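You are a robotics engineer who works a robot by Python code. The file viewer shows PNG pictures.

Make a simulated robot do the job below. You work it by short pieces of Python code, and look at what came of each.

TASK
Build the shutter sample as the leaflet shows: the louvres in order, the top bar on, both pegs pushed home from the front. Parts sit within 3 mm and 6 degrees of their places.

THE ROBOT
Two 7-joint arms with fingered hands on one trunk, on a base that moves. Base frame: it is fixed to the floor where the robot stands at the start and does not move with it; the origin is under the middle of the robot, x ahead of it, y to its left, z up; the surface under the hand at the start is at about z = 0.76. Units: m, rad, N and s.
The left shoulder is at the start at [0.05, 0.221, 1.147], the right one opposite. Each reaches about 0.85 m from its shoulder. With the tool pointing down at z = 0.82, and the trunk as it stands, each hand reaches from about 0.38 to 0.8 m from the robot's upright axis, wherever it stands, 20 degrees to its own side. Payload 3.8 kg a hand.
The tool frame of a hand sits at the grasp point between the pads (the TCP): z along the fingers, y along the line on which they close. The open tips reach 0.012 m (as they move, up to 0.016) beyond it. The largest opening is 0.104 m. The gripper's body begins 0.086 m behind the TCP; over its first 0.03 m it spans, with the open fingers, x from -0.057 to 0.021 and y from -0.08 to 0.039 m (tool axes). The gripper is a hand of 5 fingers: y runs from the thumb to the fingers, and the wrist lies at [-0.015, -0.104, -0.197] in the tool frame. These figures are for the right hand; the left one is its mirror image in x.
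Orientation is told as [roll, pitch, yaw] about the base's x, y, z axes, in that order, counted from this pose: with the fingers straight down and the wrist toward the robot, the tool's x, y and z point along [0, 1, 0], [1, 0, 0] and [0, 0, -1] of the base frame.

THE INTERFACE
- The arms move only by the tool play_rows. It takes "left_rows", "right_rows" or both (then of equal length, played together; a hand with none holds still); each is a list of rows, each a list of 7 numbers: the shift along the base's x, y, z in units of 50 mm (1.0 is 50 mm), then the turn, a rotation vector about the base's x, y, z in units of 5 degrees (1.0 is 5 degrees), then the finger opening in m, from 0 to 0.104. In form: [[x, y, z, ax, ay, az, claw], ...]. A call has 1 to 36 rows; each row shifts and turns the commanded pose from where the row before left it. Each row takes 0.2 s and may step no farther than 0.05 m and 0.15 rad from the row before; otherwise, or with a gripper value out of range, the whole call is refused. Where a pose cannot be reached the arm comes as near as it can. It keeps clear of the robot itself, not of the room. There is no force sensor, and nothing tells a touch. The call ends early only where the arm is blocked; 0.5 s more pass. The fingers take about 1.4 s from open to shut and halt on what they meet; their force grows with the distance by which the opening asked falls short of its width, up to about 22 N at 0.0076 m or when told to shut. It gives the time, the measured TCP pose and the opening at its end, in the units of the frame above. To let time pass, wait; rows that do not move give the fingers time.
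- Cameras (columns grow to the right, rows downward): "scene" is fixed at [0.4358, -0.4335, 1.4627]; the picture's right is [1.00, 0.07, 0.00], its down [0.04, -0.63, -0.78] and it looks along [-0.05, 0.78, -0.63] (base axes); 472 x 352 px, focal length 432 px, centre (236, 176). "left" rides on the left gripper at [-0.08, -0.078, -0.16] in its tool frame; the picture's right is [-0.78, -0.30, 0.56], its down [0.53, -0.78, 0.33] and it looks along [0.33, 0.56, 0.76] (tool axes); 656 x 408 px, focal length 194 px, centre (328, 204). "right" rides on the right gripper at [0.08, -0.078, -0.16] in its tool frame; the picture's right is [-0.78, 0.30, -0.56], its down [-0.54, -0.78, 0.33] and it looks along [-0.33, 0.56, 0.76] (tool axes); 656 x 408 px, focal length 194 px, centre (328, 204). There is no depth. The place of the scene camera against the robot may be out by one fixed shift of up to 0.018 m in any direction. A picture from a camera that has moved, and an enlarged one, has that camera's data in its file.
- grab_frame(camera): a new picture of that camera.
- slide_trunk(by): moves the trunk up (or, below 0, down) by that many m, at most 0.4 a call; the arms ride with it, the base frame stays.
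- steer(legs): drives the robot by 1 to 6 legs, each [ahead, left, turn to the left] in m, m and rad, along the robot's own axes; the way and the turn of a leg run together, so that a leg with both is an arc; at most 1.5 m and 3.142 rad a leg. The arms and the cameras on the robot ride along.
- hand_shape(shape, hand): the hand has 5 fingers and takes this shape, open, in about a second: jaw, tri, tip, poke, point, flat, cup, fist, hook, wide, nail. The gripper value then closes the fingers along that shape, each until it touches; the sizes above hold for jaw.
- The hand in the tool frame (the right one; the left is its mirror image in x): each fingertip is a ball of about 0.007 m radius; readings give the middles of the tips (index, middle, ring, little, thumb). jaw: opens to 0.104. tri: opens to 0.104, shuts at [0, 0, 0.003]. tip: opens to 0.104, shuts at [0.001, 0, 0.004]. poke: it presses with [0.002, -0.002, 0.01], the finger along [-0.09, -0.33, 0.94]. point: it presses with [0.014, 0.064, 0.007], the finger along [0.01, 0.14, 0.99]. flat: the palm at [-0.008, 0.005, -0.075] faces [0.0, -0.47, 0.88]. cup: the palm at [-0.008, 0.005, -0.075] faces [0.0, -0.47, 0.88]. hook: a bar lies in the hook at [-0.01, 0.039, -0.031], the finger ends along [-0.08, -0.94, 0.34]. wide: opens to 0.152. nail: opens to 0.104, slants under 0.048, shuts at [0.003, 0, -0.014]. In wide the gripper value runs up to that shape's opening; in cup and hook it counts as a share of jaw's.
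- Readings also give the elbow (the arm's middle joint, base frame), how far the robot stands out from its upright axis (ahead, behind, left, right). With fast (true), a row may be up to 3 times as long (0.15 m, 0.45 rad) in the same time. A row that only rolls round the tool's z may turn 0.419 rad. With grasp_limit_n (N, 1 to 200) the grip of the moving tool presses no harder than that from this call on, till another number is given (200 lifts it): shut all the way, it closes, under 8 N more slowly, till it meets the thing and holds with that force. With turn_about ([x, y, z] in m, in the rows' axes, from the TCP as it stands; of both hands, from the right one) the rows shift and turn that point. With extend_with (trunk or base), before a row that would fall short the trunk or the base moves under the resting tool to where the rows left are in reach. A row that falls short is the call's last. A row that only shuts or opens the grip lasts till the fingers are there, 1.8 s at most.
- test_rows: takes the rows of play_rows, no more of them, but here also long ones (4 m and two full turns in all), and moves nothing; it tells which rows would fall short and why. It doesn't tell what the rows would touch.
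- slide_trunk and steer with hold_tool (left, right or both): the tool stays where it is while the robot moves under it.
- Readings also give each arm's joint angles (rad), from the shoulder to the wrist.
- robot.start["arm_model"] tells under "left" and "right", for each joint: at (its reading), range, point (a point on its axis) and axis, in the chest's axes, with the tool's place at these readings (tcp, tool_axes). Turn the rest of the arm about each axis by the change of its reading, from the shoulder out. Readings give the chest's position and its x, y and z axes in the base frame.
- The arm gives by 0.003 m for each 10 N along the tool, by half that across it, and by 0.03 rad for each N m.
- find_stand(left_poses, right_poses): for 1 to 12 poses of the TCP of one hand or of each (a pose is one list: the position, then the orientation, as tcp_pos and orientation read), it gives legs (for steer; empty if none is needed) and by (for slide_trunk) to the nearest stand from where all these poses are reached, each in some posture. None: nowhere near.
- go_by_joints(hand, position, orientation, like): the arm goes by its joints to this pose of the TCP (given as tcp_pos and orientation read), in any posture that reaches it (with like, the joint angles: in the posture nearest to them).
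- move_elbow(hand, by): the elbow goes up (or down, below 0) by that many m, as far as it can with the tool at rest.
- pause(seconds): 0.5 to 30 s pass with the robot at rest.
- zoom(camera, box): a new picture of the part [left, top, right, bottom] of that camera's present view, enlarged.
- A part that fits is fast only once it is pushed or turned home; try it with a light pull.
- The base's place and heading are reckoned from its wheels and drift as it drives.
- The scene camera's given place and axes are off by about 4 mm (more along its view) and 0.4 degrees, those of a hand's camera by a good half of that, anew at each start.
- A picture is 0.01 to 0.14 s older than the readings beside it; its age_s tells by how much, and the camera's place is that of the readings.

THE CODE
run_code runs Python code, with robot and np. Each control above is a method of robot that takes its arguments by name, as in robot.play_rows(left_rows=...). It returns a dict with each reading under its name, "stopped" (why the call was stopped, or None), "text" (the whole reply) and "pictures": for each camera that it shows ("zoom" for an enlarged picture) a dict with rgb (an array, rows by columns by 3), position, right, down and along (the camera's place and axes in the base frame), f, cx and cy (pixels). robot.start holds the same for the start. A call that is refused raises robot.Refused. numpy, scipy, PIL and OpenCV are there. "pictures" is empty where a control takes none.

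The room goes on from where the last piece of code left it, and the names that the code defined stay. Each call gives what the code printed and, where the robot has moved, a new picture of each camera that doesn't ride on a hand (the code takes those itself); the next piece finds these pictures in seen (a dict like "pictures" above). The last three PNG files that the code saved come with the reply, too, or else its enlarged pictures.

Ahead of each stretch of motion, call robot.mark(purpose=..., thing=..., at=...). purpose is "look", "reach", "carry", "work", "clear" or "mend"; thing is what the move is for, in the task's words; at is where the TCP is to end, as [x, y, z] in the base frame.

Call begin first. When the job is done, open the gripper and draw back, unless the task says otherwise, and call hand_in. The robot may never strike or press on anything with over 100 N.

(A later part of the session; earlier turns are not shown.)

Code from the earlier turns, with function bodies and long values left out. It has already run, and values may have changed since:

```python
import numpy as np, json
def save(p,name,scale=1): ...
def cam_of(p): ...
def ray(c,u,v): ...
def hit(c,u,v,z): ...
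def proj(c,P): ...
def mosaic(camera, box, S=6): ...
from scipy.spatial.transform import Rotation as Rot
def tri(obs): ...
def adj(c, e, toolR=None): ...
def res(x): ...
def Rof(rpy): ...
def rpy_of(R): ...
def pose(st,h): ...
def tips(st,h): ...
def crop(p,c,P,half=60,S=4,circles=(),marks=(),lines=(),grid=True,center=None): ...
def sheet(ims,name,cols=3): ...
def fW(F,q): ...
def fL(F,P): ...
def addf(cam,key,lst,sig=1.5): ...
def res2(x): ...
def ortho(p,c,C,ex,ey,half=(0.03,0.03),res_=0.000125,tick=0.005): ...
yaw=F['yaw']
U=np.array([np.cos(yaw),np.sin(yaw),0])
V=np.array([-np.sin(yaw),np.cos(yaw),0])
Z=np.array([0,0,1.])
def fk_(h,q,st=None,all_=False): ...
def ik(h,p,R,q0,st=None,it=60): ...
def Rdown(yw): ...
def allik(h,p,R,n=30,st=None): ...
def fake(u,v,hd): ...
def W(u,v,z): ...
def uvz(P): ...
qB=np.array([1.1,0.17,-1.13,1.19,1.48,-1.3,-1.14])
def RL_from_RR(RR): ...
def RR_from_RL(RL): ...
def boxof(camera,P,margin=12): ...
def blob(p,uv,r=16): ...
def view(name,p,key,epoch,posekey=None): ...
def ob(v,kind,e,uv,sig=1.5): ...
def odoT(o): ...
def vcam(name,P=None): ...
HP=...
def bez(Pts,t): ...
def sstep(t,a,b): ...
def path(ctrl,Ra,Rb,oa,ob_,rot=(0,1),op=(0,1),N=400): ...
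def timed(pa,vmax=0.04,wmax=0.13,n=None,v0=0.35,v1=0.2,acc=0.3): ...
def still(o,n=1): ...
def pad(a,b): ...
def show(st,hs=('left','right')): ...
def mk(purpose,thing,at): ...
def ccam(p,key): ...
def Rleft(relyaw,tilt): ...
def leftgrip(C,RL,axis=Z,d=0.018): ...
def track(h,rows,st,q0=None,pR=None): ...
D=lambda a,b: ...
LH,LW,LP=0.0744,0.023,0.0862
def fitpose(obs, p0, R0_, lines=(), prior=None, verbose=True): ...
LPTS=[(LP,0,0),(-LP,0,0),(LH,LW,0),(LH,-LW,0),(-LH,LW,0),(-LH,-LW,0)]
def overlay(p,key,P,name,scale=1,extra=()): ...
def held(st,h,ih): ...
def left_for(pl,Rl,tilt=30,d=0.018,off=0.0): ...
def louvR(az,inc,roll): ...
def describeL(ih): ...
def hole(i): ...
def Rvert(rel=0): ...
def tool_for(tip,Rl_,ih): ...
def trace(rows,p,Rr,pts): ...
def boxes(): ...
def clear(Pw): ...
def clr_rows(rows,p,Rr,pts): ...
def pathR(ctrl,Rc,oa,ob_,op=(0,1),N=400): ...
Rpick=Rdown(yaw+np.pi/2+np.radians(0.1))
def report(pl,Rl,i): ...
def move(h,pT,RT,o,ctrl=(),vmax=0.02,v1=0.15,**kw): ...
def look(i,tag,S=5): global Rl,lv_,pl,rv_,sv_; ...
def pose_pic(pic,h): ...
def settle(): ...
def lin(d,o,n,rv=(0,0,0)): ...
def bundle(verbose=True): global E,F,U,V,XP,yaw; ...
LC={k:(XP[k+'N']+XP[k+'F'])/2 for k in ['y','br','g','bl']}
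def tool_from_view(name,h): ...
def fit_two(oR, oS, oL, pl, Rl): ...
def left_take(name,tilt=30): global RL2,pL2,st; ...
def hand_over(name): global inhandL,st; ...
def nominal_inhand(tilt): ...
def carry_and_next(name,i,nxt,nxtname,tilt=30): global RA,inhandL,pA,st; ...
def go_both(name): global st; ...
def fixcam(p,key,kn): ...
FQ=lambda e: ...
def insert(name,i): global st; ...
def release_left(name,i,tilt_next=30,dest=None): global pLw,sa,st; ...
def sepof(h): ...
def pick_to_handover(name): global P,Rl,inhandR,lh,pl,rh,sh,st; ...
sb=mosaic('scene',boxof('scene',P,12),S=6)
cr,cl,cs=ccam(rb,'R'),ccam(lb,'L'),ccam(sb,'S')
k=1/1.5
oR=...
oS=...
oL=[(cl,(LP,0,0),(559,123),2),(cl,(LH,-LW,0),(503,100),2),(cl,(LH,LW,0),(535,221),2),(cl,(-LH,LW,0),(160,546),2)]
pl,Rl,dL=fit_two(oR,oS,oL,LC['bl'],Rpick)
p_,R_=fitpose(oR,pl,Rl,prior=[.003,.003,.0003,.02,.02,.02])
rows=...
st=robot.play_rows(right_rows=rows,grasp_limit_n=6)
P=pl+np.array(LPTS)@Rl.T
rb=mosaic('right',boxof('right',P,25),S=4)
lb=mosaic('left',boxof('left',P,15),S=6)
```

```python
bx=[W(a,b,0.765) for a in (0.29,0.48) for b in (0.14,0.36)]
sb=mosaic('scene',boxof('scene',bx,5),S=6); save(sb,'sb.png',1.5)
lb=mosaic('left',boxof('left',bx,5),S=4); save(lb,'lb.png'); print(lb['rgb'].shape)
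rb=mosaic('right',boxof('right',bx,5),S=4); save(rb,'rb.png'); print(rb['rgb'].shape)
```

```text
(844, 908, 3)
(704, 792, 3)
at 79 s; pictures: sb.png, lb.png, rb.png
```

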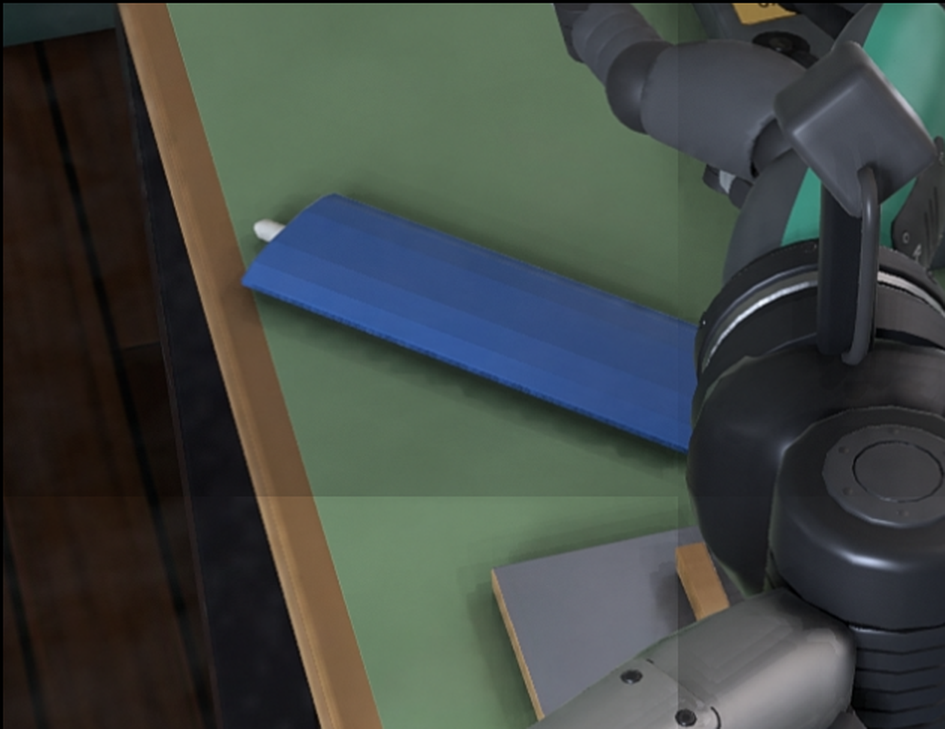

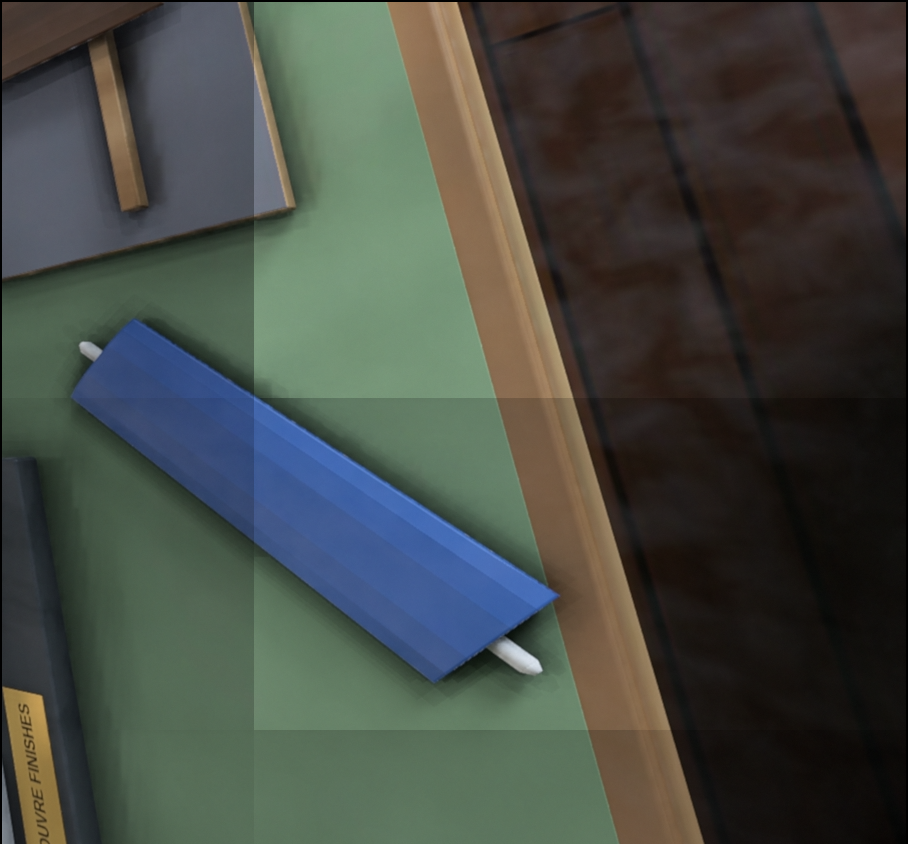

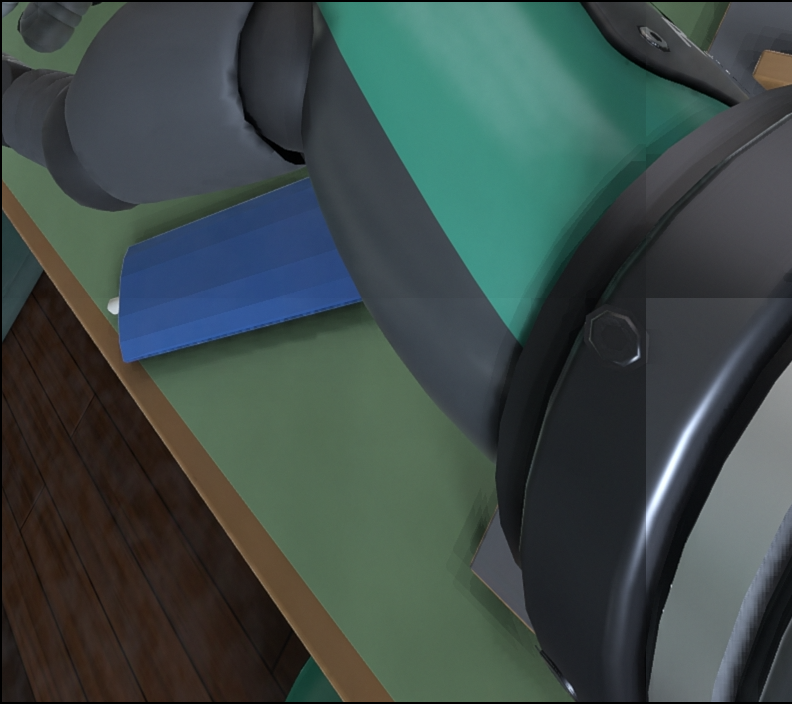

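```python
cr,cl,cs=ccam(rb,'R'),ccam(lb,'L'),ccam(sb,'S'); k=1/1.5
a=hit(cl,541,671,0.767); b=hit(cl,81,346,0.767); ax=(a-b)/np.linalg.norm(a-b)
R_=np.stack([ax,np.cross(-Z,ax),-Z],1)
oL=[(cl,(LP,0,0),(541,671),2),(cl,(-LP,0,0),(81,346),2),(cl,(LH,-LW,0),(558,596),2),(cl,(LH,LW,0),(435,681),2),(cl,(-LH,-LW,0),(136,320),2),(cl,(-LH,LW,0),(72,397),2)]
oS=[(cs,(LP,0,0),(256*k,228*k),1.5),(cs,(LH,-LW,0),(243*k,284*k),1.5),(cs,(LH,LW,0),(334*k,195*k),1.5)]
oR=[(cr,(LH,-LW,0),(125,361),2),(cr,(LH,LW,0),(130,247),3)]
pl,Rl,dL=fit_two(oR,oS,oL,(a+b)/2,R_)
print(uvz(pl),uvz(Rl.T),np.degrees(np.arctan2(Rl[:,0]@V,Rl[:,0]@U)))
for q in LPTS: print(uvz(pl+Rl@q))
print('edge',uvz(hit(cs,130*k,10*k,0.761)),uvz(hit(cs,330*k,720*k,0.761)),'mat',uvz(hit(cs,168*k,5*k,0.762)))
```

```text
res [ 0.1 -0.2 -0.3  0.1  0.  -0.2 -0.3  0.1  0.2  0.3 -0.6  0.6  0.1 -0.5  0.5 -0.6  0.2  0.  -0.3 -0.   0.1  0.6] left shift [-0.0003 -0.0001 -0.0004] right shift [-0.0001 -0.0003 -0.0002]
[0.4062 0.2716 0.7636] [[-0.6899  0.7237 -0.0158]
 [ 0.7234  0.6901  0.02  ]
 [ 0.0253  0.0024 -0.9997]] 133.63222128142706
[0.3467 0.334  0.7623]
[0.4657 0.2092 0.765 ]
[0.3715 0.3413 0.7629]
[0.3383 0.3096 0.762 ]
[0.4742 0.2336 0.7653]
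[0.4409 0.2019 0.7643]
edge [0.3289 0.4562 0.761 ] [0.3285 0.132  0.761 ] mat [0.3407 0.454  0.762 ]
at 79 s; pictures: none, as the robot has not moved
```

```python
blP,blR=pl.copy(),Rl.copy()
def flat(az,flip=False):
    a=np.cos(az)*U+np.sin(az)*V; t=Z if flip else -Z
    return np.stack([a,np.cross(t,a),t],1)
for az in (150,165,180):
  for vv in (0.28,0.36):
    for flip in (False,True):
        Rl_=flat(np.radians(az),flip); G=W(0.302,vv+0.02,0.7655); c=G-Rl_[:,0]*(LH-0.019)
        pL_,RL_=left_for(c,Rl_,tilt=25,d=0.019)
        sols=allik('left',pL_,RL_,n=10,st=st); s2=[s_ for s_ in sols if s_[0][5]<0.3]
        print(az,vv,'thumb on top' if flip else 'thumb under','wrist',uvz(pL_+RL_@[.015,-.104,-.197]).round(2))
        for q,m,el in s2[:3]: print('      ',q.round(2),round(m,2),uvz(el).round(2))
```

```text
150 0.28 thumb under wrist [0.1  0.33 0.66]
       [ 0.1   0.42 -1.37  1.4  -2.2  -1.73  2.2 ] 0.28 [0.05 0.58 0.87]
150 0.28 thumb on top wrist [0.17 0.46 0.87]
       [ 0.64  1.17 -1.68  2.33 -0.49 -0.5  -1.96] 0.19 [0.13 0.75 1.02]
150 0.36 thumb under wrist [0.1  0.41 0.66]
       [ 0.    0.61 -1.24  1.51 -2.22 -1.73  2.33] 0.28 [0.03 0.64 0.89]
150 0.36 thumb on top wrist [0.17 0.54 0.87]
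       [ 0.37  1.43 -1.4   2.32  2.3   0.25  1.51] 0.19 [0.08 0.77 1.08]
       [ 0.58  1.43 -1.62  2.32 -0.89 -0.27 -1.56] 0.19 [0.09 0.77 1.08]
       [-0.35  1.34 -0.64  2.32 -0.37 -0.17 -2.19] 0.19 [0.05 0.77 1.06]
165 0.28 thumb under wrist [0.1  0.28 0.66]
       [ 0.01  0.24 -1.23  1.29 -2.24 -1.82  2.08] 0.19 [0.03 0.53 0.86]
165 0.28 thumb on top wrist [0.14 0.42 0.87]
       [ 0.17  1.03 -1.31  2.35 -0.59 -0.75 -1.98] 0.17 [0.08 0.72 0.97]
       [ 2.92  2.23  2.23  2.34 -0.48 -0.63 -2.28] 0.04 [0.01 0.71 0.96]
165 0.36 thumb under wrist [0.1  0.36 0.66]
       [-0.08  0.44 -1.12  1.45 -2.23 -1.79  2.18] 0.21 [0.01 0.59 0.88]
165 0.36 thumb on top wrist [0.14 0.5  0.87]
       [-0.88  0.08  0.01  2.38  0.86 -0.7   2.06] 0.14 [-0.17  0.52  0.97]
       [-0.29  1.26 -0.82  2.38 -0.72 -0.49 -1.83] 0.14 [0.04 0.76 1.04]
180 0.28 thumb under wrist [0.11 0.23 0.66]
       [-0.02  0.05 -1.11  1.14 -2.27 -1.94  1.98] 0.07 [0.02 0.48 0.86]
180 0.28 thumb on top wrist [0.11 0.37 0.87]
       [ 0.28  0.87 -1.51  2.31 -0.72 -1.12 -1.77] 0.2 [0.09 0.69 0.94]
       [-0.97 -0.21 -0.35  2.31  0.18 -0.42  2.39] 0.18 [-0.19  0.42  1.  ]
       [ 2.88  2.41  2.16  2.31 -0.75 -0.87 -2.09] 0.09 [-0.01  0.67  0.93]
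180 0.36 thumb under wrist [0.11 0.31 0.66]
180 0.36 thumb on top wrist [0.11 0.45 0.87]
at 79 s; pictures: none, as the robot has not moved
```

```python
AZ=np.radians(142); Rf=flat(AZ,True); Gf=W(0.303,0.35,0.765); cf=Gf-Rf[:,0]*(LH-0.019); print('final centre',uvz(cf))
pLf,RLf=left_for(cf,Rf,tilt=28,d=0.019); pLp=pLf+0.065*Rf[:,0]
p,Rr=pose(st,'left'); print('turn',np.degrees(Rot.from_matrix(RLf@Rr.T).magnitude()))
lrows=timed(path([p,W(0.36,0.40,1.06),pLp+0.22*Z,pLp+0.1*Z,pLp],Rr,RLf,0.04,0.036,rot=(0,0.8)),wmax=0.14)
HPL=HP*np.array([-1,1,1]); HL2=np.r_[HPL,[[.015,-.104,-.197]]]
T=trace(lrows,p,Rr,HL2).reshape(len(lrows),-1,3)
print(len(lrows)); print(np.c_[T[:,6],T[:,3],T[:,7]].round(2)); print(clr_rows(lrows,p,Rr,HL2))
print(robot.test_rows(left_rows=lrows+lin(pLf-pLp,0.036,2))['text']); print(track('left',lrows,st)[::2].round(2))
```

```text
final centre [0.3467 0.3159 0.765 ]
turn 161.95334172050138
25
[[0.42 0.27 1.05 0.23 0.26 1.13 0.29 0.32 1.22]
 [0.41 0.29 1.05 0.22 0.3  1.12 0.27 0.34 1.22]
 [0.39 0.31 1.05 0.2  0.33 1.11 0.25 0.36 1.21]
 [0.38 0.32 1.04 0.18 0.36 1.09 0.23 0.38 1.2 ]
 [0.37 0.34 1.04 0.17 0.39 1.07 0.22 0.4  1.19]
 [0.36 0.35 1.03 0.17 0.41 1.06 0.2  0.41 1.18]
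 [0.35 0.35 1.03 0.16 0.44 1.04 0.19 0.43 1.16]
 [0.34 0.36 1.02 0.16 0.46 1.03 0.18 0.44 1.15]
 [0.33 0.37 1.01 0.16 0.48 1.02 0.17 0.46 1.14]
 [0.32 0.37 1.01 0.16 0.5  1.   0.16 0.47 1.12]
 [0.31 0.38 1.   0.17 0.52 0.99 0.15 0.48 1.11]
 [0.31 0.38 0.99 0.18 0.54 0.99 0.15 0.49 1.09]
 [0.3  0.38 0.98 0.19 0.55 0.98 0.14 0.5  1.08]
 [0.29 0.39 0.97 0.2  0.57 0.97 0.14 0.51 1.07]
 [0.29 0.39 0.96 0.21 0.58 0.97 0.14 0.52 1.05]
 [0.28 0.39 0.95 0.22 0.58 0.96 0.14 0.53 1.04]
 [0.27 0.39 0.93 0.23 0.59 0.96 0.14 0.54 1.03]
 [0.27 0.39 0.92 0.24 0.59 0.95 0.14 0.55 1.02]
 [0.26 0.39 0.91 0.25 0.59 0.95 0.15 0.56 1.  ]
 [0.26 0.39 0.89 0.26 0.59 0.95 0.15 0.56 0.99]
 [0.26 0.39 0.87 0.27 0.59 0.94 0.16 0.57 0.97]
 [0.25 0.39 0.84 0.28 0.58 0.92 0.16 0.57 0.94]
 [0.25 0.39 0.8  0.28 0.58 0.88 0.16 0.57 0.91]
 [0.25 0.39 0.78 0.28 0.58 0.86 0.16 0.57 0.88]
 [0.25 0.39 0.76 0.28 0.58 0.84 0.16 0.57 0.87]]
[118 119 126 137 150 165 180 192 202 207 211 215 220 225 230 236 242 247 244 241 238 237 238 238 234]
left hand would fall short: row 3, 4, 5, 6, 7, 8, 9, 10, 11, 12, 13, 14, 15, 16, 17, 18, 19, 20, 21, 22, 23, 25 (row 3: joint 4 at its end (1 is at the shoulder); short by 0.009 m and 0.035 rad; another posture of the arm reaches the last pose; with extend_with the robot looks for a place from which the rows are in reach)
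left fingertips at the last pose, as now bent (base frame): [[0.157, 0.445, 0.738], [0.144, 0.432, 0.738], [0.09, 0.462, 0.772], [0.078, 0.459, 0.773], [0.149, 0.439, 0.792]]
[[ 1.72  0.65 -1.3   2.33  1.   -1.45  0.37]
 [ 1.72  0.86 -1.3   2.55  0.98 -1.39  0.19]
 [ 1.7   1.05 -1.33  2.73  0.91 -1.29 -0.03]
 [ 1.66  1.27 -1.4   2.88  0.79 -1.14 -0.29]
 [ 1.56  1.53 -1.52  2.98  0.61 -0.92 -0.62]
 [ 1.41  1.81 -1.66  3.03  0.42 -0.62 -1.  ]
 [ 1.22  2.   -1.75  3.01  0.25 -0.33 -1.35]
 [ 1.07  2.06 -1.78  2.94  0.08 -0.14 -1.58]
 [ 0.98  2.03 -1.79  2.85 -0.08 -0.03 -1.75]
 [ 0.91  1.96 -1.78  2.75 -0.23  0.02 -1.9 ]
 [ 0.82  1.85 -1.74  2.63 -0.38  0.03 -2.04]
 [ 1.49  1.7  -2.51  2.44 -0.41  0.02 -2.21]
 [ 2.33  1.72 -3.38  2.32 -0.38  0.04 -2.3 ]]
at 79 s; pictures: scene
```

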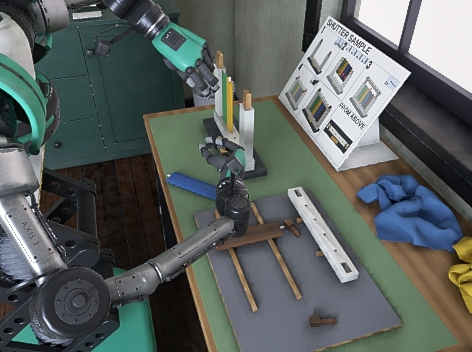

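```python
SHL=fk_('left',st['left_joint angles'],st,True)[2][1]
J6=(lambda o:o[1].T@(o[2][5]-o[0]))(fk_('left',st['left_joint angles'],st,True)); print(uvz(SHL),J6)
def tableclr(Pw):
    q=uvz(Pw); return np.linalg.norm(np.maximum(np.abs(q-np.array([0.7,0.0,0.70]))-np.array([0.7-0.3287,0.665,0.062]),0),axis=-1).min()
def evalpath(pa,pts):
    P_,Rs,_=pa; idx=np.linspace(0,len(P_)-1,40).astype(int); M_=Rs[idx].as_matrix()
    d=[np.linalg.norm(P_[i]+m@J6-SHL) for i,m in zip(idx,M_)]
    cf_=[clear(P_[i]+pts@m.T) for i,m in zip(idx,M_)]; ct=[tableclr(P_[i]+pts@m.T) for i,m in zip(idx,M_)]
    return np.array(d),np.array(cf_),np.array(ct),np.linalg.norm(np.diff(P_,axis=0),axis=1).sum()
HL3=np.r_[HL2,[[-.12,-.09,-.17],[-.08,-.11,-.17],[-.024,.04,-.08]]]
for ctrl,rot in [([W(0.46,0.50,1.03),W(0.42,0.55,0.93),pLp+0.10*Z+0.06*V],(0.05,0.85)),([W(0.48,0.45,1.02),W(0.42,0.52,0.9),pLp+0.08*Z+0.04*V],(0.1,0.9)),([W(0.48,0.40,0.98),W(0.42,0.50,0.88),pLp+0.07*Z+0.04*V],(0.1,0.9))]:
    pa=path([p,*ctrl,pLp],Rr,RLf,0.04,0.036,rot=rot); d,c1,c2,Ln=evalpath(pa,HL3); print(d.min().round(3),c1.min().round(3),c2.min().round(3),round(Ln,2))
    rows=timed(pa,wmax=0.14); print('  ',len(rows),robot.test_rows(left_rows=rows+lin(pLf-pLp,0.036,2))['text'].split('\n')[0][:260]); tr_=track('left',rows,st); print('  ',tr_[:,3].max().round(2),tr_[-1].round(2))
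```

```text
[0.0578 0.4904 1.1465] [ 0.015  -0.1044 -0.1973]
0.206 0.081 0.039 0.54
   26 left hand would fall short: row 5, 6, 7, 8, 9, 10, 11, 12, 13, 14, 15, 16, 17, 18, 19, 20, 21, 22, 23, 24 (row 5: joint 4 at its end (1 is at the shoulder); short by 0.018 m and 0.087 rad; another posture of the arm reaches the last pose; with extend_with the 
   2.67 [ 0.74  1.53 -1.84  2.32  1.36  0.14 -3.96]
0.205 0.068 0.034 0.5
   25 left hand would fall short: row 5, 6, 7, 8, 9, 10, 11, 12, 13, 14, 15, 16, 17, 18, 19, 20, 21, 22, 23, 24 (row 5: joint 4 at its end (1 is at the shoulder); short by 0.005 m and 0.017 rad; another posture of the arm reaches the last pose; with extend_with the 
   2.67 [ 2.34  1.72 -3.39  2.32 -0.19  0.03 -2.49]
0.211 0.054 0.027 0.47
   25 left hand would fall short: row 6, 7, 8, 9, 10, 11, 12, 13, 14, 15, 16, 17, 18, 19, 20, 21, 22, 23, 24 (row 6: joint 4 at its end (1 is at the shoulder); short by 0.021 m and 0.14 rad; another posture of the arm reaches the last pose; with extend_with the robo
   2.65 [ 2.29  1.75 -3.33  2.32 -0.88  0.05 -1.82]
at 79 s; pictures: scene
```

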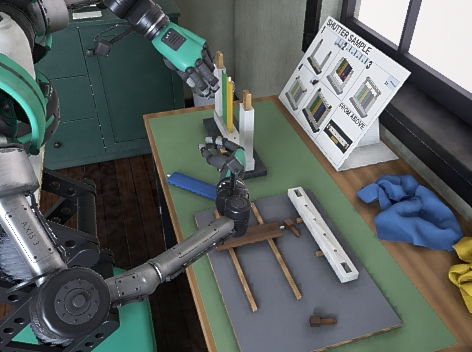

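```python
for az,tl_,vG in [(138,12,0.36),(138,12,0.42),(130,12,0.38)]:
    Rf=flat(np.radians(az),False); Gf=W(0.303,vG,0.765); cf=Gf-Rf[:,0]*(LH-0.019)
    pLf,RLf=left_for(cf,Rf,tilt=tl_,d=0.019); pLp=pLf+0.06*Rf[:,0]
    print(az,'centre',uvz(cf),'wrist',uvz(pLp+RLf@J6),'turn',np.degrees(Rot.from_matrix(RLf@Rr.T).magnitude()))
    for ctrl,rot in [([W(0.46,0.33,0.95),W(0.36,0.45,0.86),pLp+0.08*Z],(0.0,0.9)),([W(0.42,0.36,0.92),pLp+0.1*Z],(0.05,0.95))]:
        pa=path([p,*ctrl,pLp],Rr,RLf,0.04,0.036,rot=rot); d,c1,c2,Ln=evalpath(pa,HL3); print('  ',d.min().round(3),c1.min().round(3),c2.min().round(3),round(Ln,2))
        rows=timed(pa,wmax=0.14); print('  ',len(rows),robot.test_rows(left_rows=rows+lin(pLf-pLp,0.036,2))['text'].split('\n')[0][:260]); tr_=track('left',rows,st); print('  ',tr_[:,3].max().round(2),np.abs(tr_[:,5]).min().round(2),tr_[-1].round(2))
```

```text
138 centre [0.3442 0.3229 0.765 ] wrist [0.0916 0.5138 0.6606] turn 90.01819207989578
   0.216 0.063 0.028 0.4
   15 left hand would fall short: row 4, 5, 6, 7, 8, 9, 10, 11, 12, 13, 14 (row 4: joint 4 at its end (1 is at the shoulder); short by 0.036 m and 0.14 rad; no clear posture reaches the last pose from here; it does with the base -0.071 m ahead and 0.071 to the left;
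   2.63 0.58 [ 0.35  0.86 -1.77  1.54 -2.2  -1.83  2.53]
   0.191 0.078 0.044 0.38
   15 left hand would fall short: row 3, 4, 5, 6, 7, 8, 9, 10, 11, 12, 13, 14 (row 3: joint 4 at its end (1 is at the shoulder); short by 0.011 m and 0.035 rad; no clear posture reaches the last pose from here; it does with the base -0.071 m ahead and 0.071 to the l
   2.71 0.7 [ 0.4   0.85 -1.84  1.54 -2.17 -1.86  2.51]
138 centre [0.3442 0.3829 0.765 ] wrist [0.0916 0.5738 0.6606] turn 90.01819207989578
   0.216 0.063 0.028 0.42
   15 left hand would fall short: row 4, 5, 6, 7, 8, 9, 10, 11, 12, 13, 14 (row 4: joint 4 at its end (1 is at the shoulder); short by 0.037 m and 0.14 rad; another posture of the arm reaches the last pose; with extend_with the robot looks for a place from which the
   2.64 0.55 [ 0.38  0.96 -1.81  1.5  -2.17 -1.93  2.63]
   0.189 0.077 0.044 0.41
   15 left hand would fall short: row 3, 4, 5, 6, 7, 8, 9, 10, 11, 12, 13, 14 (row 3: joint 4 at its end (1 is at the shoulder); short by 0.011 m and 0.035 rad; another posture of the arm reaches the last pose; with extend_with the robot looks for a place from which
   2.72 0.61 [ 0.47  0.94 -1.93  1.5  -2.13 -1.97  2.61]
130 centre [0.3386 0.3376 0.765 ] wrist [0.1151 0.5617 0.6606] turn 90.15474894812884
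   0.221 0.062 0.025 0.41
   15 left hand would fall short: row 4, 5, 6, 7, 8, 9, 10, 11, 12, 13, 14 (row 4: joint 4 at its end (1 is at the shoulder); short by 0.034 m and 0.122 rad; another posture of the arm reaches the last pose; with extend_with the robot looks for a place from which th
   2.62 0.46 [ 0.39  0.94 -1.76  1.5  -2.27 -1.82  2.71]
   0.196 0.077 0.039 0.39
   15 left hand would fall short: row 3, 4, 5, 6, 7, 8, 9, 10, 11, 12, 13, 14 (row 3: joint 4 at its end (1 is at the shoulder); short by 0.01 m and 0.017 rad; another posture of the arm reaches the last pose; with extend_with the robot looks for a place from which 
   2.7 0.56 [ 0.46  0.93 -1.86  1.5  -2.23 -1.85  2.69]
at 79 s; pictures: scene
```

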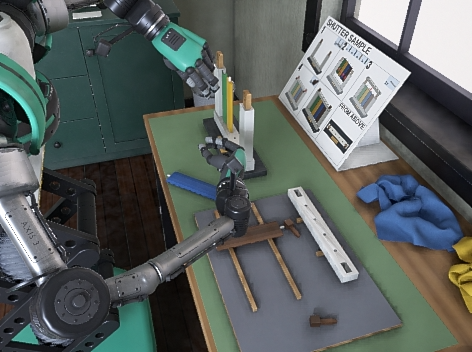

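```python
SHL0=SHL.copy()
for up in (0.15,0.2):
    s2=dict(st); s2['chest position']=np.array(st['chest position'])+up*Z; SHL=SHL0+up*Z
    q0=ik('left',p,Rr,st['left_joint angles'],s2,it=8)[0]; print(up,q0.round(2))
    for az,tl_,vG in [(140,20,0.35)]:
        Rf=flat(np.radians(az),True); Gf=W(0.303,vG,0.765); cf=Gf-Rf[:,0]*(LH-0.019)
        pLf,RLf=left_for(cf,Rf,tilt=tl_,d=0.019); pLp=pLf+0.06*Rf[:,0]
        for ctrl,rot in [([W(0.44,0.33,0.92),W(0.36,0.42,0.86),pLp+0.08*Z],(0.1,0.95)),([W(0.42,0.36,0.92),pLp+0.12*Z],(0.1,0.95))]:
            pa=path([p,*ctrl,pLp],Rr,RLf,0.04,0.036,rot=rot); d,c1,c2,Ln=evalpath(pa,HL3); print('  ',d.min().round(3),c1.min().round(3),c2.min().round(3),round(Ln,2))
            rows=timed(pa,wmax=0.14); tr_=track('left',rows,s2,q0); print('  ',len(rows),tr_[:,3].max().round(2),tr_[::4].round(2),tr_[-1].round(2))
    print(' brown',ik('right',LC['br'],Rpick,qB,s2)[:3]); print(' slide',ik('right',W(0.365,0.30,0.77),Rdown(yaw+np.radians(50)),qB,s2)[:3])
SHL=SHL0
```

```text
0.15 [ 1.46  0.62 -1.59  2.26  0.55 -1.29  0.52]
   0.302 0.067 0.036 0.39
   24 2.33 [[ 1.44  0.66 -1.62  2.27  0.5  -1.25  0.52]
 [ 1.31  0.89 -1.91  2.32  0.   -1.01  0.35]
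 [ 1.23  1.   -2.15  2.3  -0.52 -0.87  0.12]
 [ 1.19  1.05 -2.34  2.19 -0.97 -0.78 -0.08]
 [ 1.18  1.04 -2.47  2.06 -1.29 -0.74 -0.33]
 [ 1.17  0.97 -2.56  1.92 -1.44 -0.72 -0.67]] [ 1.09  0.86 -2.56  1.77 -1.46 -0.74 -0.77]
   0.279 0.081 0.052 0.38
   24 2.41 [[ 1.44  0.66 -1.62  2.28  0.5  -1.26  0.53]
 [ 1.34  0.88 -1.91  2.4   0.02 -1.09  0.33]
 [ 1.28  0.98 -2.19  2.39 -0.48 -0.96  0.06]
 [ 1.26  1.03 -2.4   2.29 -0.9  -0.85 -0.17]
 [ 1.26  1.02 -2.56  2.14 -1.22 -0.79 -0.41]
 [ 1.24  0.92 -2.65  1.95 -1.38 -0.77 -0.69]] [ 1.14  0.81 -2.64  1.77 -1.42 -0.79 -0.76]
 brown (array([ 0.6989,  0.6717, -0.8578,  1.1507,  1.5933, -1.1427, -1.5489]), np.float64(1.2406933365330946e-06), np.float64(0.8644747567504125))
 slide (array([ 0.4265,  0.4638, -1.1259,  1.7211,  0.3179, -0.8016,  0.2327]), np.float64(2.292764973859136e-07), np.float64(0.7922070233204894))
0.2 [ 1.37  0.61 -1.66  2.21  0.4  -1.23  0.55]
   0.334 0.067 0.036 0.39
   24 2.2 [[ 1.34  0.64 -1.69  2.2   0.35 -1.19  0.55]
 [ 1.22  0.84 -1.94  2.2  -0.14 -0.96  0.43]
 [ 1.15  0.91 -2.16  2.13 -0.65 -0.86  0.24]
 [ 1.11  0.92 -2.34  2.01 -1.06 -0.83  0.06]
 [ 1.09  0.88 -2.48  1.86 -1.32 -0.83 -0.2 ]
 [ 1.06  0.8  -2.57  1.7  -1.44 -0.82 -0.55]] [ 0.98  0.7  -2.57  1.53 -1.46 -0.82 -0.64]
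   0.315 0.081 0.052 0.38
   24 2.28 [[ 1.34  0.65 -1.69  2.22  0.35 -1.19  0.56]
 [ 1.25  0.84 -1.96  2.28 -0.12 -1.03  0.39]
 [ 1.2   0.9  -2.2   2.23 -0.6  -0.95  0.17]
 [ 1.17  0.91 -2.4   2.11 -0.99 -0.89 -0.04]
 [ 1.16  0.86 -2.55  1.94 -1.25 -0.88 -0.28]
 [ 1.12  0.76 -2.65  1.74 -1.38 -0.86 -0.58]] [ 1.02  0.65 -2.64  1.53 -1.41 -0.87 -0.63]
 brown (array([ 0.6945,  0.5396, -0.8274,  0.9122,  1.568 , -1.1213, -1.7061]), np.float64(1.780371714002118e-06), np.float64(0.8772686536647483))
 slide (array([ 0.3816,  0.3913, -1.1065,  1.536 ,  0.3007, -0.6717,  0.1635]), np.float64(2.0530699167154378e-07), np.float64(0.7927673630372152))
at 79 s; pictures: none, as the robot has not moved
```

```python
mk('mend','blue louvre',blP)
st=robot.slide_trunk(by=0.15,hold_tool='both'); show(st); print(st['chest axes'])
SHL=fk_('left',st['left_joint angles'],st,True)[2][1]; print(uvz(SHL))
Rf=flat(np.radians(140),True); Gf=W(0.303,0.35,0.765); cf=Gf-Rf[:,0]*(LH-0.019)
pLf,RLf=left_for(cf,Rf,tilt=20,d=0.019); pLp=pLf+0.06*Rf[:,0]
p,Rr=pose(st,'left')
pa=path([p,W(0.44,0.33,0.96),W(0.36,0.42,0.88),pLp+0.09*Z,pLp],Rr,RLf,0.04,0.036,rot=(0.1,0.95)); d,c1,c2,Ln=evalpath(pa,HL3); print(d.min().round(3),c1.min().round(3),c2.min().round(3))
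lrows=timed(pa,wmax=0.14)
print(robot.test_rows(left_rows=lrows+lin(pLf-pLp,0.036,2))['text'])
T=trace(lrows,p,Rr,HL3).reshape(len(lrows),-1,3); print(np.c_[T[:,6],T[:,0],T[:,3]].round(2))
```

```text
t 82.0 stopped None chest [-0.1204, 0.2441, 1.3034] base [-0.099, 0.2561, 0.361]
left uvz [0.428  0.248  1.0481] rpy_rel [ 29.79   0.06 -61.84] open 0.0374 q [1.4, 0.6, -1.639, 2.147, 0.585, -1.18, 0.504] elbow [0.28 0.63 1.25]
    tips [[-0.009, 0.0273, 0.0042], [0.0087, 0.0271, 0.0037], [0.0252, -0.0068, -0.0551], [0.0364, -0.008, -0.062], [-0.0005, -0.0274, 0.0023]]
right uvz [0.43   0.216  0.9195] rpy_rel [90.24 -0.29 28.  ] open 0.0 q [0.468, 0.445, -0.756, 0.941, 2.47, -1.204, -0.494] elbow [ 0.15 -0.06  1.07]
    tips [[0.0075, 0.0031, 0.0041], [-0.0089, 0.0029, 0.0046], [-0.0243, -0.0052, -0.0645], [-0.0373, -0.0049, -0.07], [0.0009, -0.0048, 0.0025]]
[[0.9356, 0.3526, -0.0191], [-0.3526, 0.9358, 0.0], [0.0178, 0.0067, 0.9998]]
[0.0233 0.4915 1.3029]
0.314 0.073 0.044
every row is in reach
left fingertips at the last pose, as now bent (base frame): [[0.157, 0.445, 0.739], [0.146, 0.431, 0.739], [0.09, 0.455, 0.773], [0.077, 0.451, 0.774], [0.151, 0.439, 0.793]]
[[0.43 0.26 1.03 0.46 0.2  1.02 0.24 0.25 1.12]
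 [0.43 0.28 1.01 0.46 0.22 1.   0.24 0.27 1.1 ]
 [0.42 0.3  0.99 0.45 0.24 0.98 0.23 0.31 1.07]
 [0.41 0.32 0.97 0.44 0.26 0.96 0.22 0.34 1.04]
 [0.41 0.33 0.96 0.42 0.27 0.94 0.21 0.36 1.01]
 [0.4  0.34 0.95 0.41 0.28 0.93 0.2  0.39 0.99]
 [0.39 0.35 0.94 0.4  0.29 0.91 0.2  0.41 0.97]
 [0.38 0.36 0.93 0.39 0.3  0.9  0.19 0.44 0.95]
 [0.37 0.36 0.92 0.38 0.31 0.88 0.19 0.46 0.93]
 [0.36 0.37 0.91 0.36 0.31 0.87 0.19 0.48 0.92]
 [0.36 0.38 0.9  0.35 0.32 0.86 0.19 0.5  0.91]
 [0.35 0.38 0.89 0.34 0.33 0.85 0.2  0.52 0.9 ]
 [0.34 0.38 0.88 0.33 0.34 0.84 0.2  0.54 0.89]
 [0.33 0.39 0.88 0.32 0.34 0.82 0.21 0.55 0.88]
 [0.32 0.39 0.87 0.31 0.35 0.81 0.21 0.56 0.88]
 [0.31 0.39 0.86 0.3  0.36 0.8  0.22 0.58 0.87]
 [0.3  0.39 0.85 0.3  0.36 0.79 0.23 0.58 0.87]
 [0.29 0.39 0.84 0.29 0.37 0.78 0.23 0.59 0.87]
 [0.28 0.39 0.83 0.28 0.37 0.77 0.24 0.59 0.87]
 [0.27 0.39 0.82 0.28 0.38 0.76 0.25 0.59 0.87]
 [0.27 0.39 0.81 0.27 0.38 0.74 0.25 0.59 0.87]
 [0.26 0.39 0.79 0.27 0.38 0.73 0.26 0.58 0.87]
 [0.26 0.39 0.78 0.27 0.39 0.71 0.26 0.58 0.86]
 [0.26 0.39 0.76 0.27 0.39 0.7  0.26 0.58 0.84]]
at 82 s; pictures: scene
```

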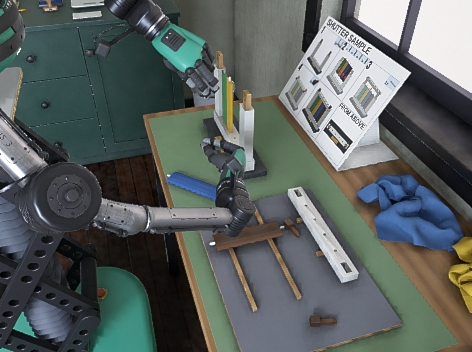

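```python
pa=path([p,W(0.44,0.37,1.0),W(0.36,0.42,0.88),pLp+0.09*Z,pLp],Rr,RLf,0.04,0.036,rot=(0.1,0.95)); d,c1,c2,Ln=evalpath(pa,HL3); print(d.min().round(3),c1.min().round(3),c2.min().round(3))
lrows=timed(pa,wmax=0.14)
az0=np.arctan2(blR[1,0],blR[0,0]); Rs_=Rdown(az0-np.pi/2); ax0=Rs_[:,0]
gS=np.r_[blP[:2],0.765]-0.02*ax0+0.001*Rs_[:,1]
pr,Rr_=pose(st,'right')
rrows=still(0.0,7)+timed(path([pr,W(0.42,0.24,0.90),gS+0.07*Z,gS+0.022*Z],Rr_,Rs_,0.0,0.058,rot=(0,0.8),op=(0,0.5)),v1=0.15)
lrows,rrows=pad(lrows,rrows)
print(len(lrows),clr_rows(rrows,pr,Rr_,HP).min(),trace(rrows,pr,Rr_,HP)[:,2::3].min())
A_=trace(lrows,p,Rr,HL3).reshape(len(lrows),-1,3); B_=trace(rrows,pr,Rr_,np.r_[HP,[[-.015,-.104,-.197]]]).reshape(len(lrows),-1,3)
print(np.linalg.norm(A_[:,:,None]-B_[:,None],axis=-1).min((1,2)).round(2))
t=robot.test_rows(left_rows=lrows,right_rows=rrows)['text']; print(t)
if 'short' not in t:
    mk('mend','blue louvre',gS+0.006*Z)
    st=robot.play_rows(left_rows=lrows,right_rows=rrows); show(st); print(uvz(gS+0.022*Z),uvz(pLp))
    P=blP+np.array(LPTS)@blR.T
    rb=mosaic('right',boxof('right',P,25),S=4); overlay(rb,'R',P,'rb.png',extra=tips(st,'right')[[0,1,4]])
    lb=mosaic('left',boxof('left',P,25),S=6); overlay(lb,'L',P,'lb.png',extra=tips(st,'right')[[0,1,4]])
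```

```text
0.299 0.077 0.045
24 21 0.776
[0.11 0.09 0.07 0.07 0.07 0.08 0.09 0.1  0.1  0.1  0.11 0.11 0.12 0.13 0.14 0.16 0.17 0.19 0.18 0.16 0.14 0.14 0.15 0.16]
every row is in reach
left fingertips at the last pose, as now bent (base frame): [[0.1, 0.464, 0.738], [0.089, 0.45, 0.738], [0.033, 0.473, 0.772], [0.02, 0.469, 0.773], [0.094, 0.457, 0.792]]
right fingertips at the last pose, as now bent (base frame): [[0.287, 0.402, 0.784], [0.303, 0.395, 0.784], [0.314, 0.381, 0.853], [0.325, 0.376, 0.858], [0.291, 0.391, 0.785]]
t 87.0 stopped None chest [-0.122, 0.2429, 1.3045] base [-0.099, 0.2561, 0.361]
left uvz [0.2637 0.3932 0.8036] rpy_rel [ 100.61   84.63 -134.03] open 0.0353 q [0.785, 1.079, -2.142, 1.848, -1.6, -0.459, -0.665] elbow [0.13 0.73 1.18]
    tips [[-0.0083, 0.0242, 0.0036], [0.0092, 0.0251, 0.0034], [0.0252, -0.0068, -0.0551], [0.0364, -0.008, -0.062], [-0.0005, -0.0274, 0.0023]]
right uvz [0.4205 0.2581 0.7868] rpy_rel [ 0.11 -0.23 43.7 ] open 0.0559 q [0.66, 0.536, -1.347, 1.552, 0.529, -0.67, 0.405] elbow [ 0.18 -0.08  1.1 ]
    tips [[0.0086, 0.0364, 0.0041], [-0.0085, 0.0357, 0.0045], [-0.0247, -0.0074, -0.0555], [-0.037, -0.0085, -0.0623], [0.0, -0.0367, 0.0025]]
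[0.4207 0.2578 0.787 ] [0.255 0.392 0.765]
at 87 s; pictures: scene, rb.png, lb.png
```

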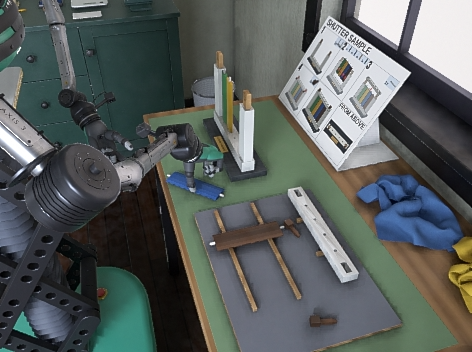

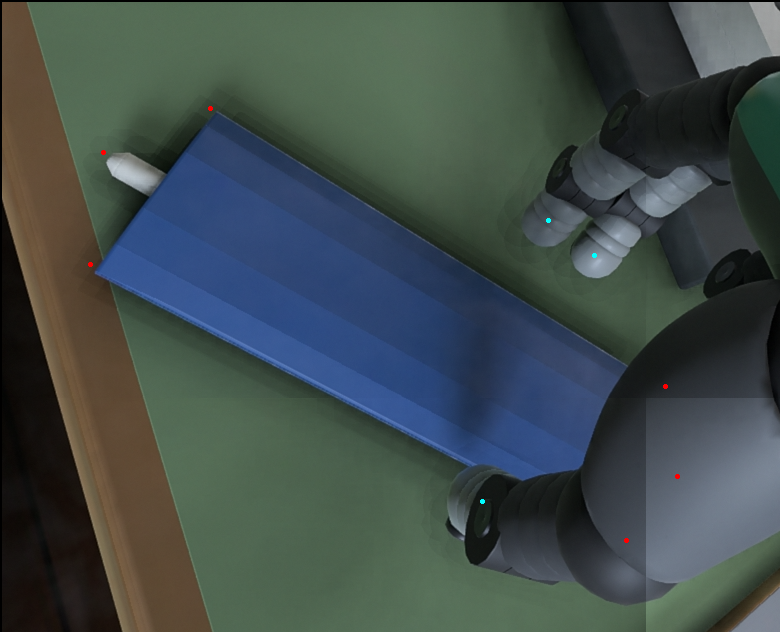

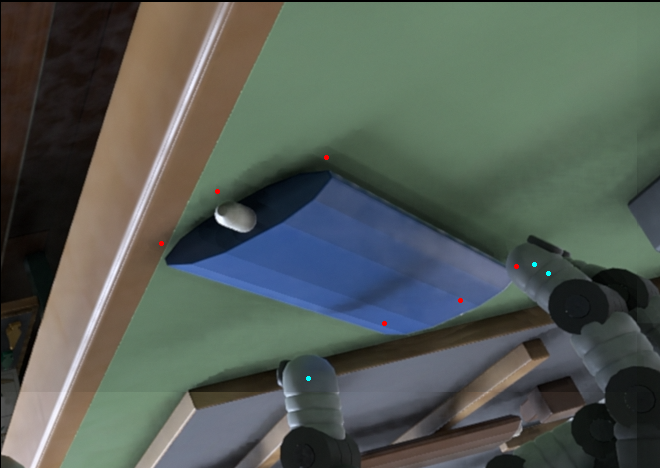

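```python
print(st['text']); print(uvz(pose_pic(lb,'left')[0]),uvz(pose_pic(robot.grab_frame(camera='left')['pictures']['left'],'left')[0]))
pLn,RLn=pose(st,'left'); Q=pLn+np.r_[HL3]@RLn.T
sb=mosaic('scene',boxof('scene',Q,20),S=5); save(sb,'sb.png')
save(robot.grab_frame(camera='left')['pictures']['left'],'left.png',1.6)
```

```text
time: 87.0
left_tcp_pos: [0.0985, 0.4631, 0.8036]
left_orientation: [1.756, 1.477, -1.958]
left_opening: 0.0353
left_shape: tri
left_fingertips: [[-0.0083, 0.0242, 0.0036], [0.0092, 0.0251, 0.0034], [0.0252, -0.0068, -0.0551], [0.0364, -0.008, -0.062], [-0.0005, -0.0274, 0.0023]]
left_joint angles: [0.785, 1.079, -2.142, 1.848, -1.6, -0.459, -0.665]
left_elbow: [-0.152, 0.7285, 1.1788]
left hand out of reach, approached as far as the arm can: row 22 (row 22: the arm would meet the robot's body; short by 0.008 m and 0.07 rad)
right_tcp_pos: [0.2943, 0.396, 0.7868]
right_orientation: [0.002, -0.004, 1.144]
right_opening: 0.0559
right_shape: tri
right_fingertips: [[0.0086, 0.0364, 0.0041], [-0.0085, 0.0357, 0.0045], [-0.0247, -0.0074, -0.0555], [-0.037, -0.0085, -0.0623], [0.0, -0.0367, 0.0025]]
right_joint angles: [0.66, 0.536, -1.347, 1.552, 0.529, -0.67, 0.405]
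right_elbow: [0.1937, -0.0051, 1.0977]
left joints allow a turn about the tool's z of: [2.793, 0.0]
right joints allow a turn about the tool's z of: [1.92, -1.745]
trunk travel left (down, up): [-0.375, 0.081]
robot x, y, heading: [-0.099, 0.2561, 0.361]
stands out: [0.478, 0.357, 0.543, 0.418]
chest position: [-0.122, 0.2429, 1.3045]
chest axes: [[0.9356, 0.3526, -0.0187], [-0.3526, 0.9358, -0.0001], [0.0175, 0.0067, 0.9998]]
[0.2647 0.3942 0.8027] [0.2647 0.3942 0.8027]
at 87 s; pictures: sb.png, left.png
```

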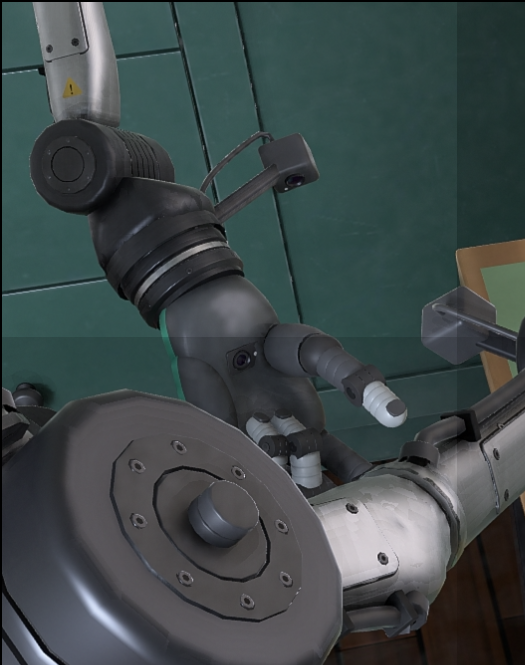

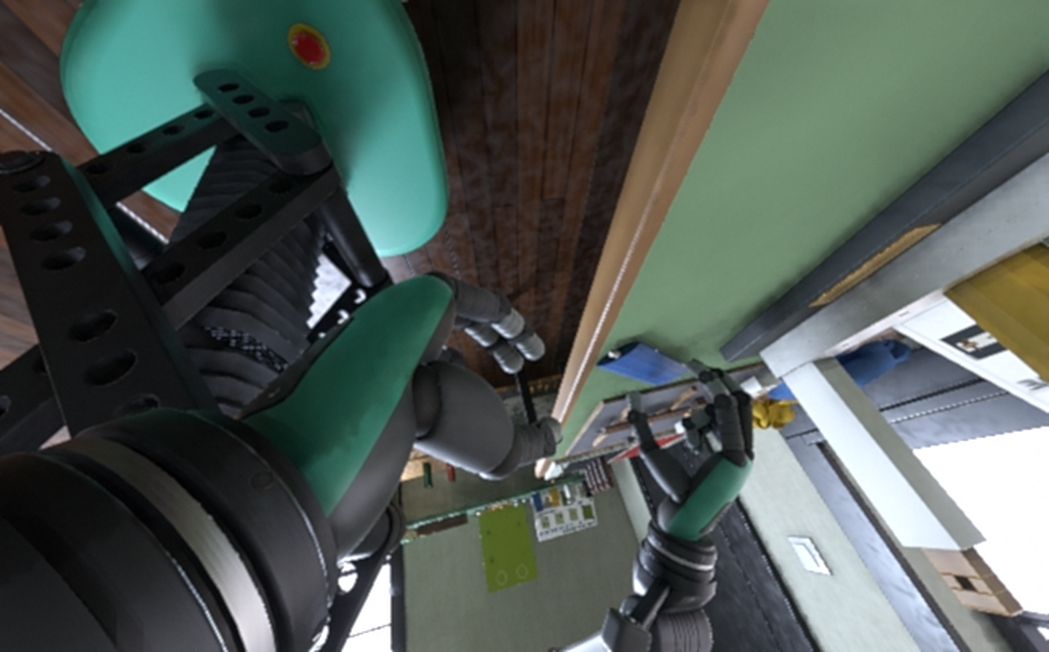

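```python
def tr(**k):
    t=robot.test_rows(**k)['text']; return '; '.join(l for l in t.split('\n') if 'fingertips' not in l)[:400]
Rf=flat(np.radians(138),True); Gf=W(0.304,0.42,0.766); cf=Gf-Rf[:,0]*(LH-0.019); print(uvz(cf))
pLf,RLf=left_for(cf,Rf,tilt=22,d=0.019); pLp=pLf+0.048*Rf[:,0]
lrows=move('left',pLp,RLf,0.036,[pLp+0.03*Z],vmax=0.02)
print(tr(left_rows=lrows+lin(pLf-pLp,0.036,2)))
Rs2=Rdown(yaw+np.radians(138-90)); gS[2]=0.7715; gE=np.r_[(cf-0.02*Rf[:,0]+0.001*Rs2[:,1])[:2],0.7715]
pr,Rr_=pose(st,'right'); down=lin(gS-pr,0.056,2); slide=timed(path([gS,gE],Rs_,Rs2,0.04,0.04),vmax=0.012,v0=0.3,v1=0.3)
print(len(slide),tr(right_rows=down+slide))
a,b=pad(lrows+still(0.036,len(down+slide)-len(lrows))+lin(pLf-pLp,0.036,2),down+slide); print(tr(left_rows=a,right_rows=b))
```

```text
[0.3452 0.3829 0.766 ]
every row is in reach
13 every row is in reach
every row is in reach
at 87 s; pictures: scene
```

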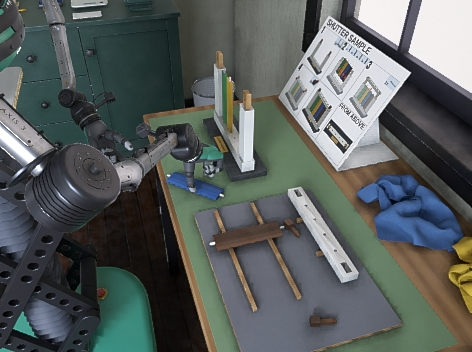

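```python
mk('mend','blue louvre',gS)
down=lin((gS-pr)*0.75,0.056,1)+lin((gS-pr)*0.25,0.056,1)
a,b=pad(lrows,down)
st=robot.play_rows(left_rows=a,right_rows=b); show(st); print([l for l in st['text'].split('\n') if 'reach' in l])
st=robot.play_rows(right_rows=still(0.039),grasp_limit_n=6); show(st,['right']); print(sepof('right'))
rb=mosaic('right',boxof('right',P,25),S=4); overlay(rb,'R',P,'rb.png',extra=tips(st,'right')[[0,1,4]])
lb=mosaic('left',boxof('left',P,25),S=6); overlay(lb,'L',P,'lb.png',1.5,extra=tips(st,'right')[[0,1,4]])
```

```text
t 88.6 stopped None chest [-0.122, 0.2428, 1.3046] base [-0.099, 0.2561, 0.361]
left uvz [0.2671 0.4559 0.7659] rpy_rel [-108.86   89.84    6.98] open 0.0353 q [0.834, 1.059, -2.231, 1.59, -2.14, -0.532, -0.236] elbow [0.13 0.73 1.18]
    tips [[-0.0083, 0.0242, 0.0036], [0.0092, 0.0251, 0.0034], [0.0252, -0.0068, -0.0551], [0.0364, -0.008, -0.062], [-0.0005, -0.0274, 0.0023]]
right uvz [0.4204 0.2593 0.775 ] rpy_rel [ 0.11 -0.29 43.7 ] open 0.0561 q [0.648, 0.517, -1.351, 1.506, 0.522, -0.641, 0.396] elbow [ 0.17 -0.07  1.09]
    tips [[0.0091, 0.0353, 0.0038], [-0.0088, 0.0347, 0.0038], [-0.0247, -0.0074, -0.0555], [-0.037, -0.0085, -0.0623], [-0.0002, -0.0357, 0.0031]]
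[]
t 89.9 stopped None chest [-0.1223, 0.2427, 1.3047] base [-0.099, 0.2561, 0.361]
right uvz [0.4204 0.2596 0.7743] rpy_rel [ 0.11 -0.29 43.7 ] open 0.0367 q [0.649, 0.517, -1.351, 1.51, 0.522, -0.642, 0.396] elbow [ 0.17 -0.07  1.09]
    tips [[0.0084, 0.024, 0.0038], [-0.0082, 0.0251, 0.0034], [-0.0246, -0.0063, -0.0598], [-0.036, -0.0071, -0.0652], [-0.0007, -0.0248, 0.0034]]
0.049350000000000005
at 90 s; pictures: scene, rb.png, lb.png
```

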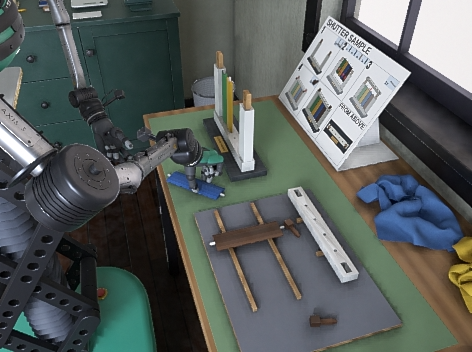

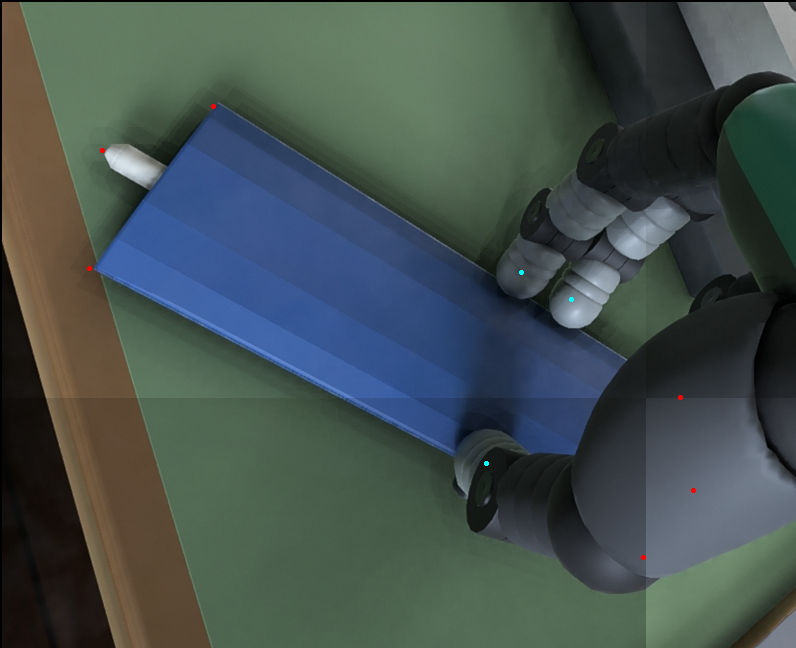

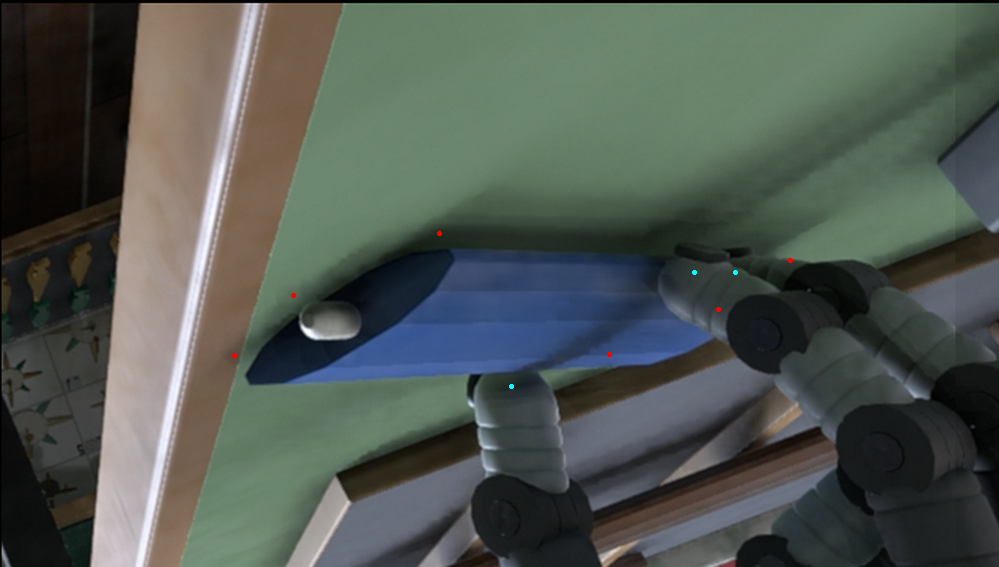

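```python
cr,cl=ccam(rb,'R'),ccam(lb,'L'); k=1/1.5
oR=[(cr,(LP,0,0),(105,152),2),(cr,(LH,LW,0),(218,103),2),(cr,(LH,-LW,0),(96,270),2)]
ln=[(cr,(LH,LW,0),(-LH,LW,0),(620,355),2),(cr,(LH,-LW,0),(-LH,-LW,0),(450,455),2)]
p_,R_=fitpose(oR,blP,blR,ln,prior=[.005]*3+[.05,.008,.05]); pp,RP=pose_pic(rb,'right'); print('in tool',RP.T@(p_-pp),np.degrees(Rot.from_matrix(RP.T@R_).as_euler('xyz')),uvz(pp))
oL=[(cl,(LP,0,0),(307*k,319*k),2),(cl,(LH,LW,0),(453*k,254*k),2),(cl,(LH,-LW,0),(247*k,380*k),2)]
p2,R2=fitpose(oL,p_,R_,prior=[.004]*3+[.02,.004,.004]); dl=p2-p_; print('left offset',uvz(dl))
T_=pp+np.array(st['right_fingertips'])[[0,1,4]]@RP.T
sheet([crop(lb,cl,q+dl,half=70,S=4,circles=[(t_+dl,0.007) for t_ in T_]) for q in T_[[0,2]]],'c.png')
```

```text
res [ 0.9 -0.6 -0.2  0.5 -0.9  0.4 -0.   0.4] sd [0.0003 0.001  0.0025 0.0318 0.0077 0.0066]
in tool [ 0.0172 -0.0016  0.0096] [-2.5423 -0.227  -0.602 ] [0.42   0.2597 0.7744]
res [-0.1  0.   0.1  0.8 -0.1 -1. ] sd [0.002  0.0026 0.0009 0.0127 0.004  0.0039]
left offset [-0.      0.0007  0.0028]
at 90 s; pictures: c.png
```

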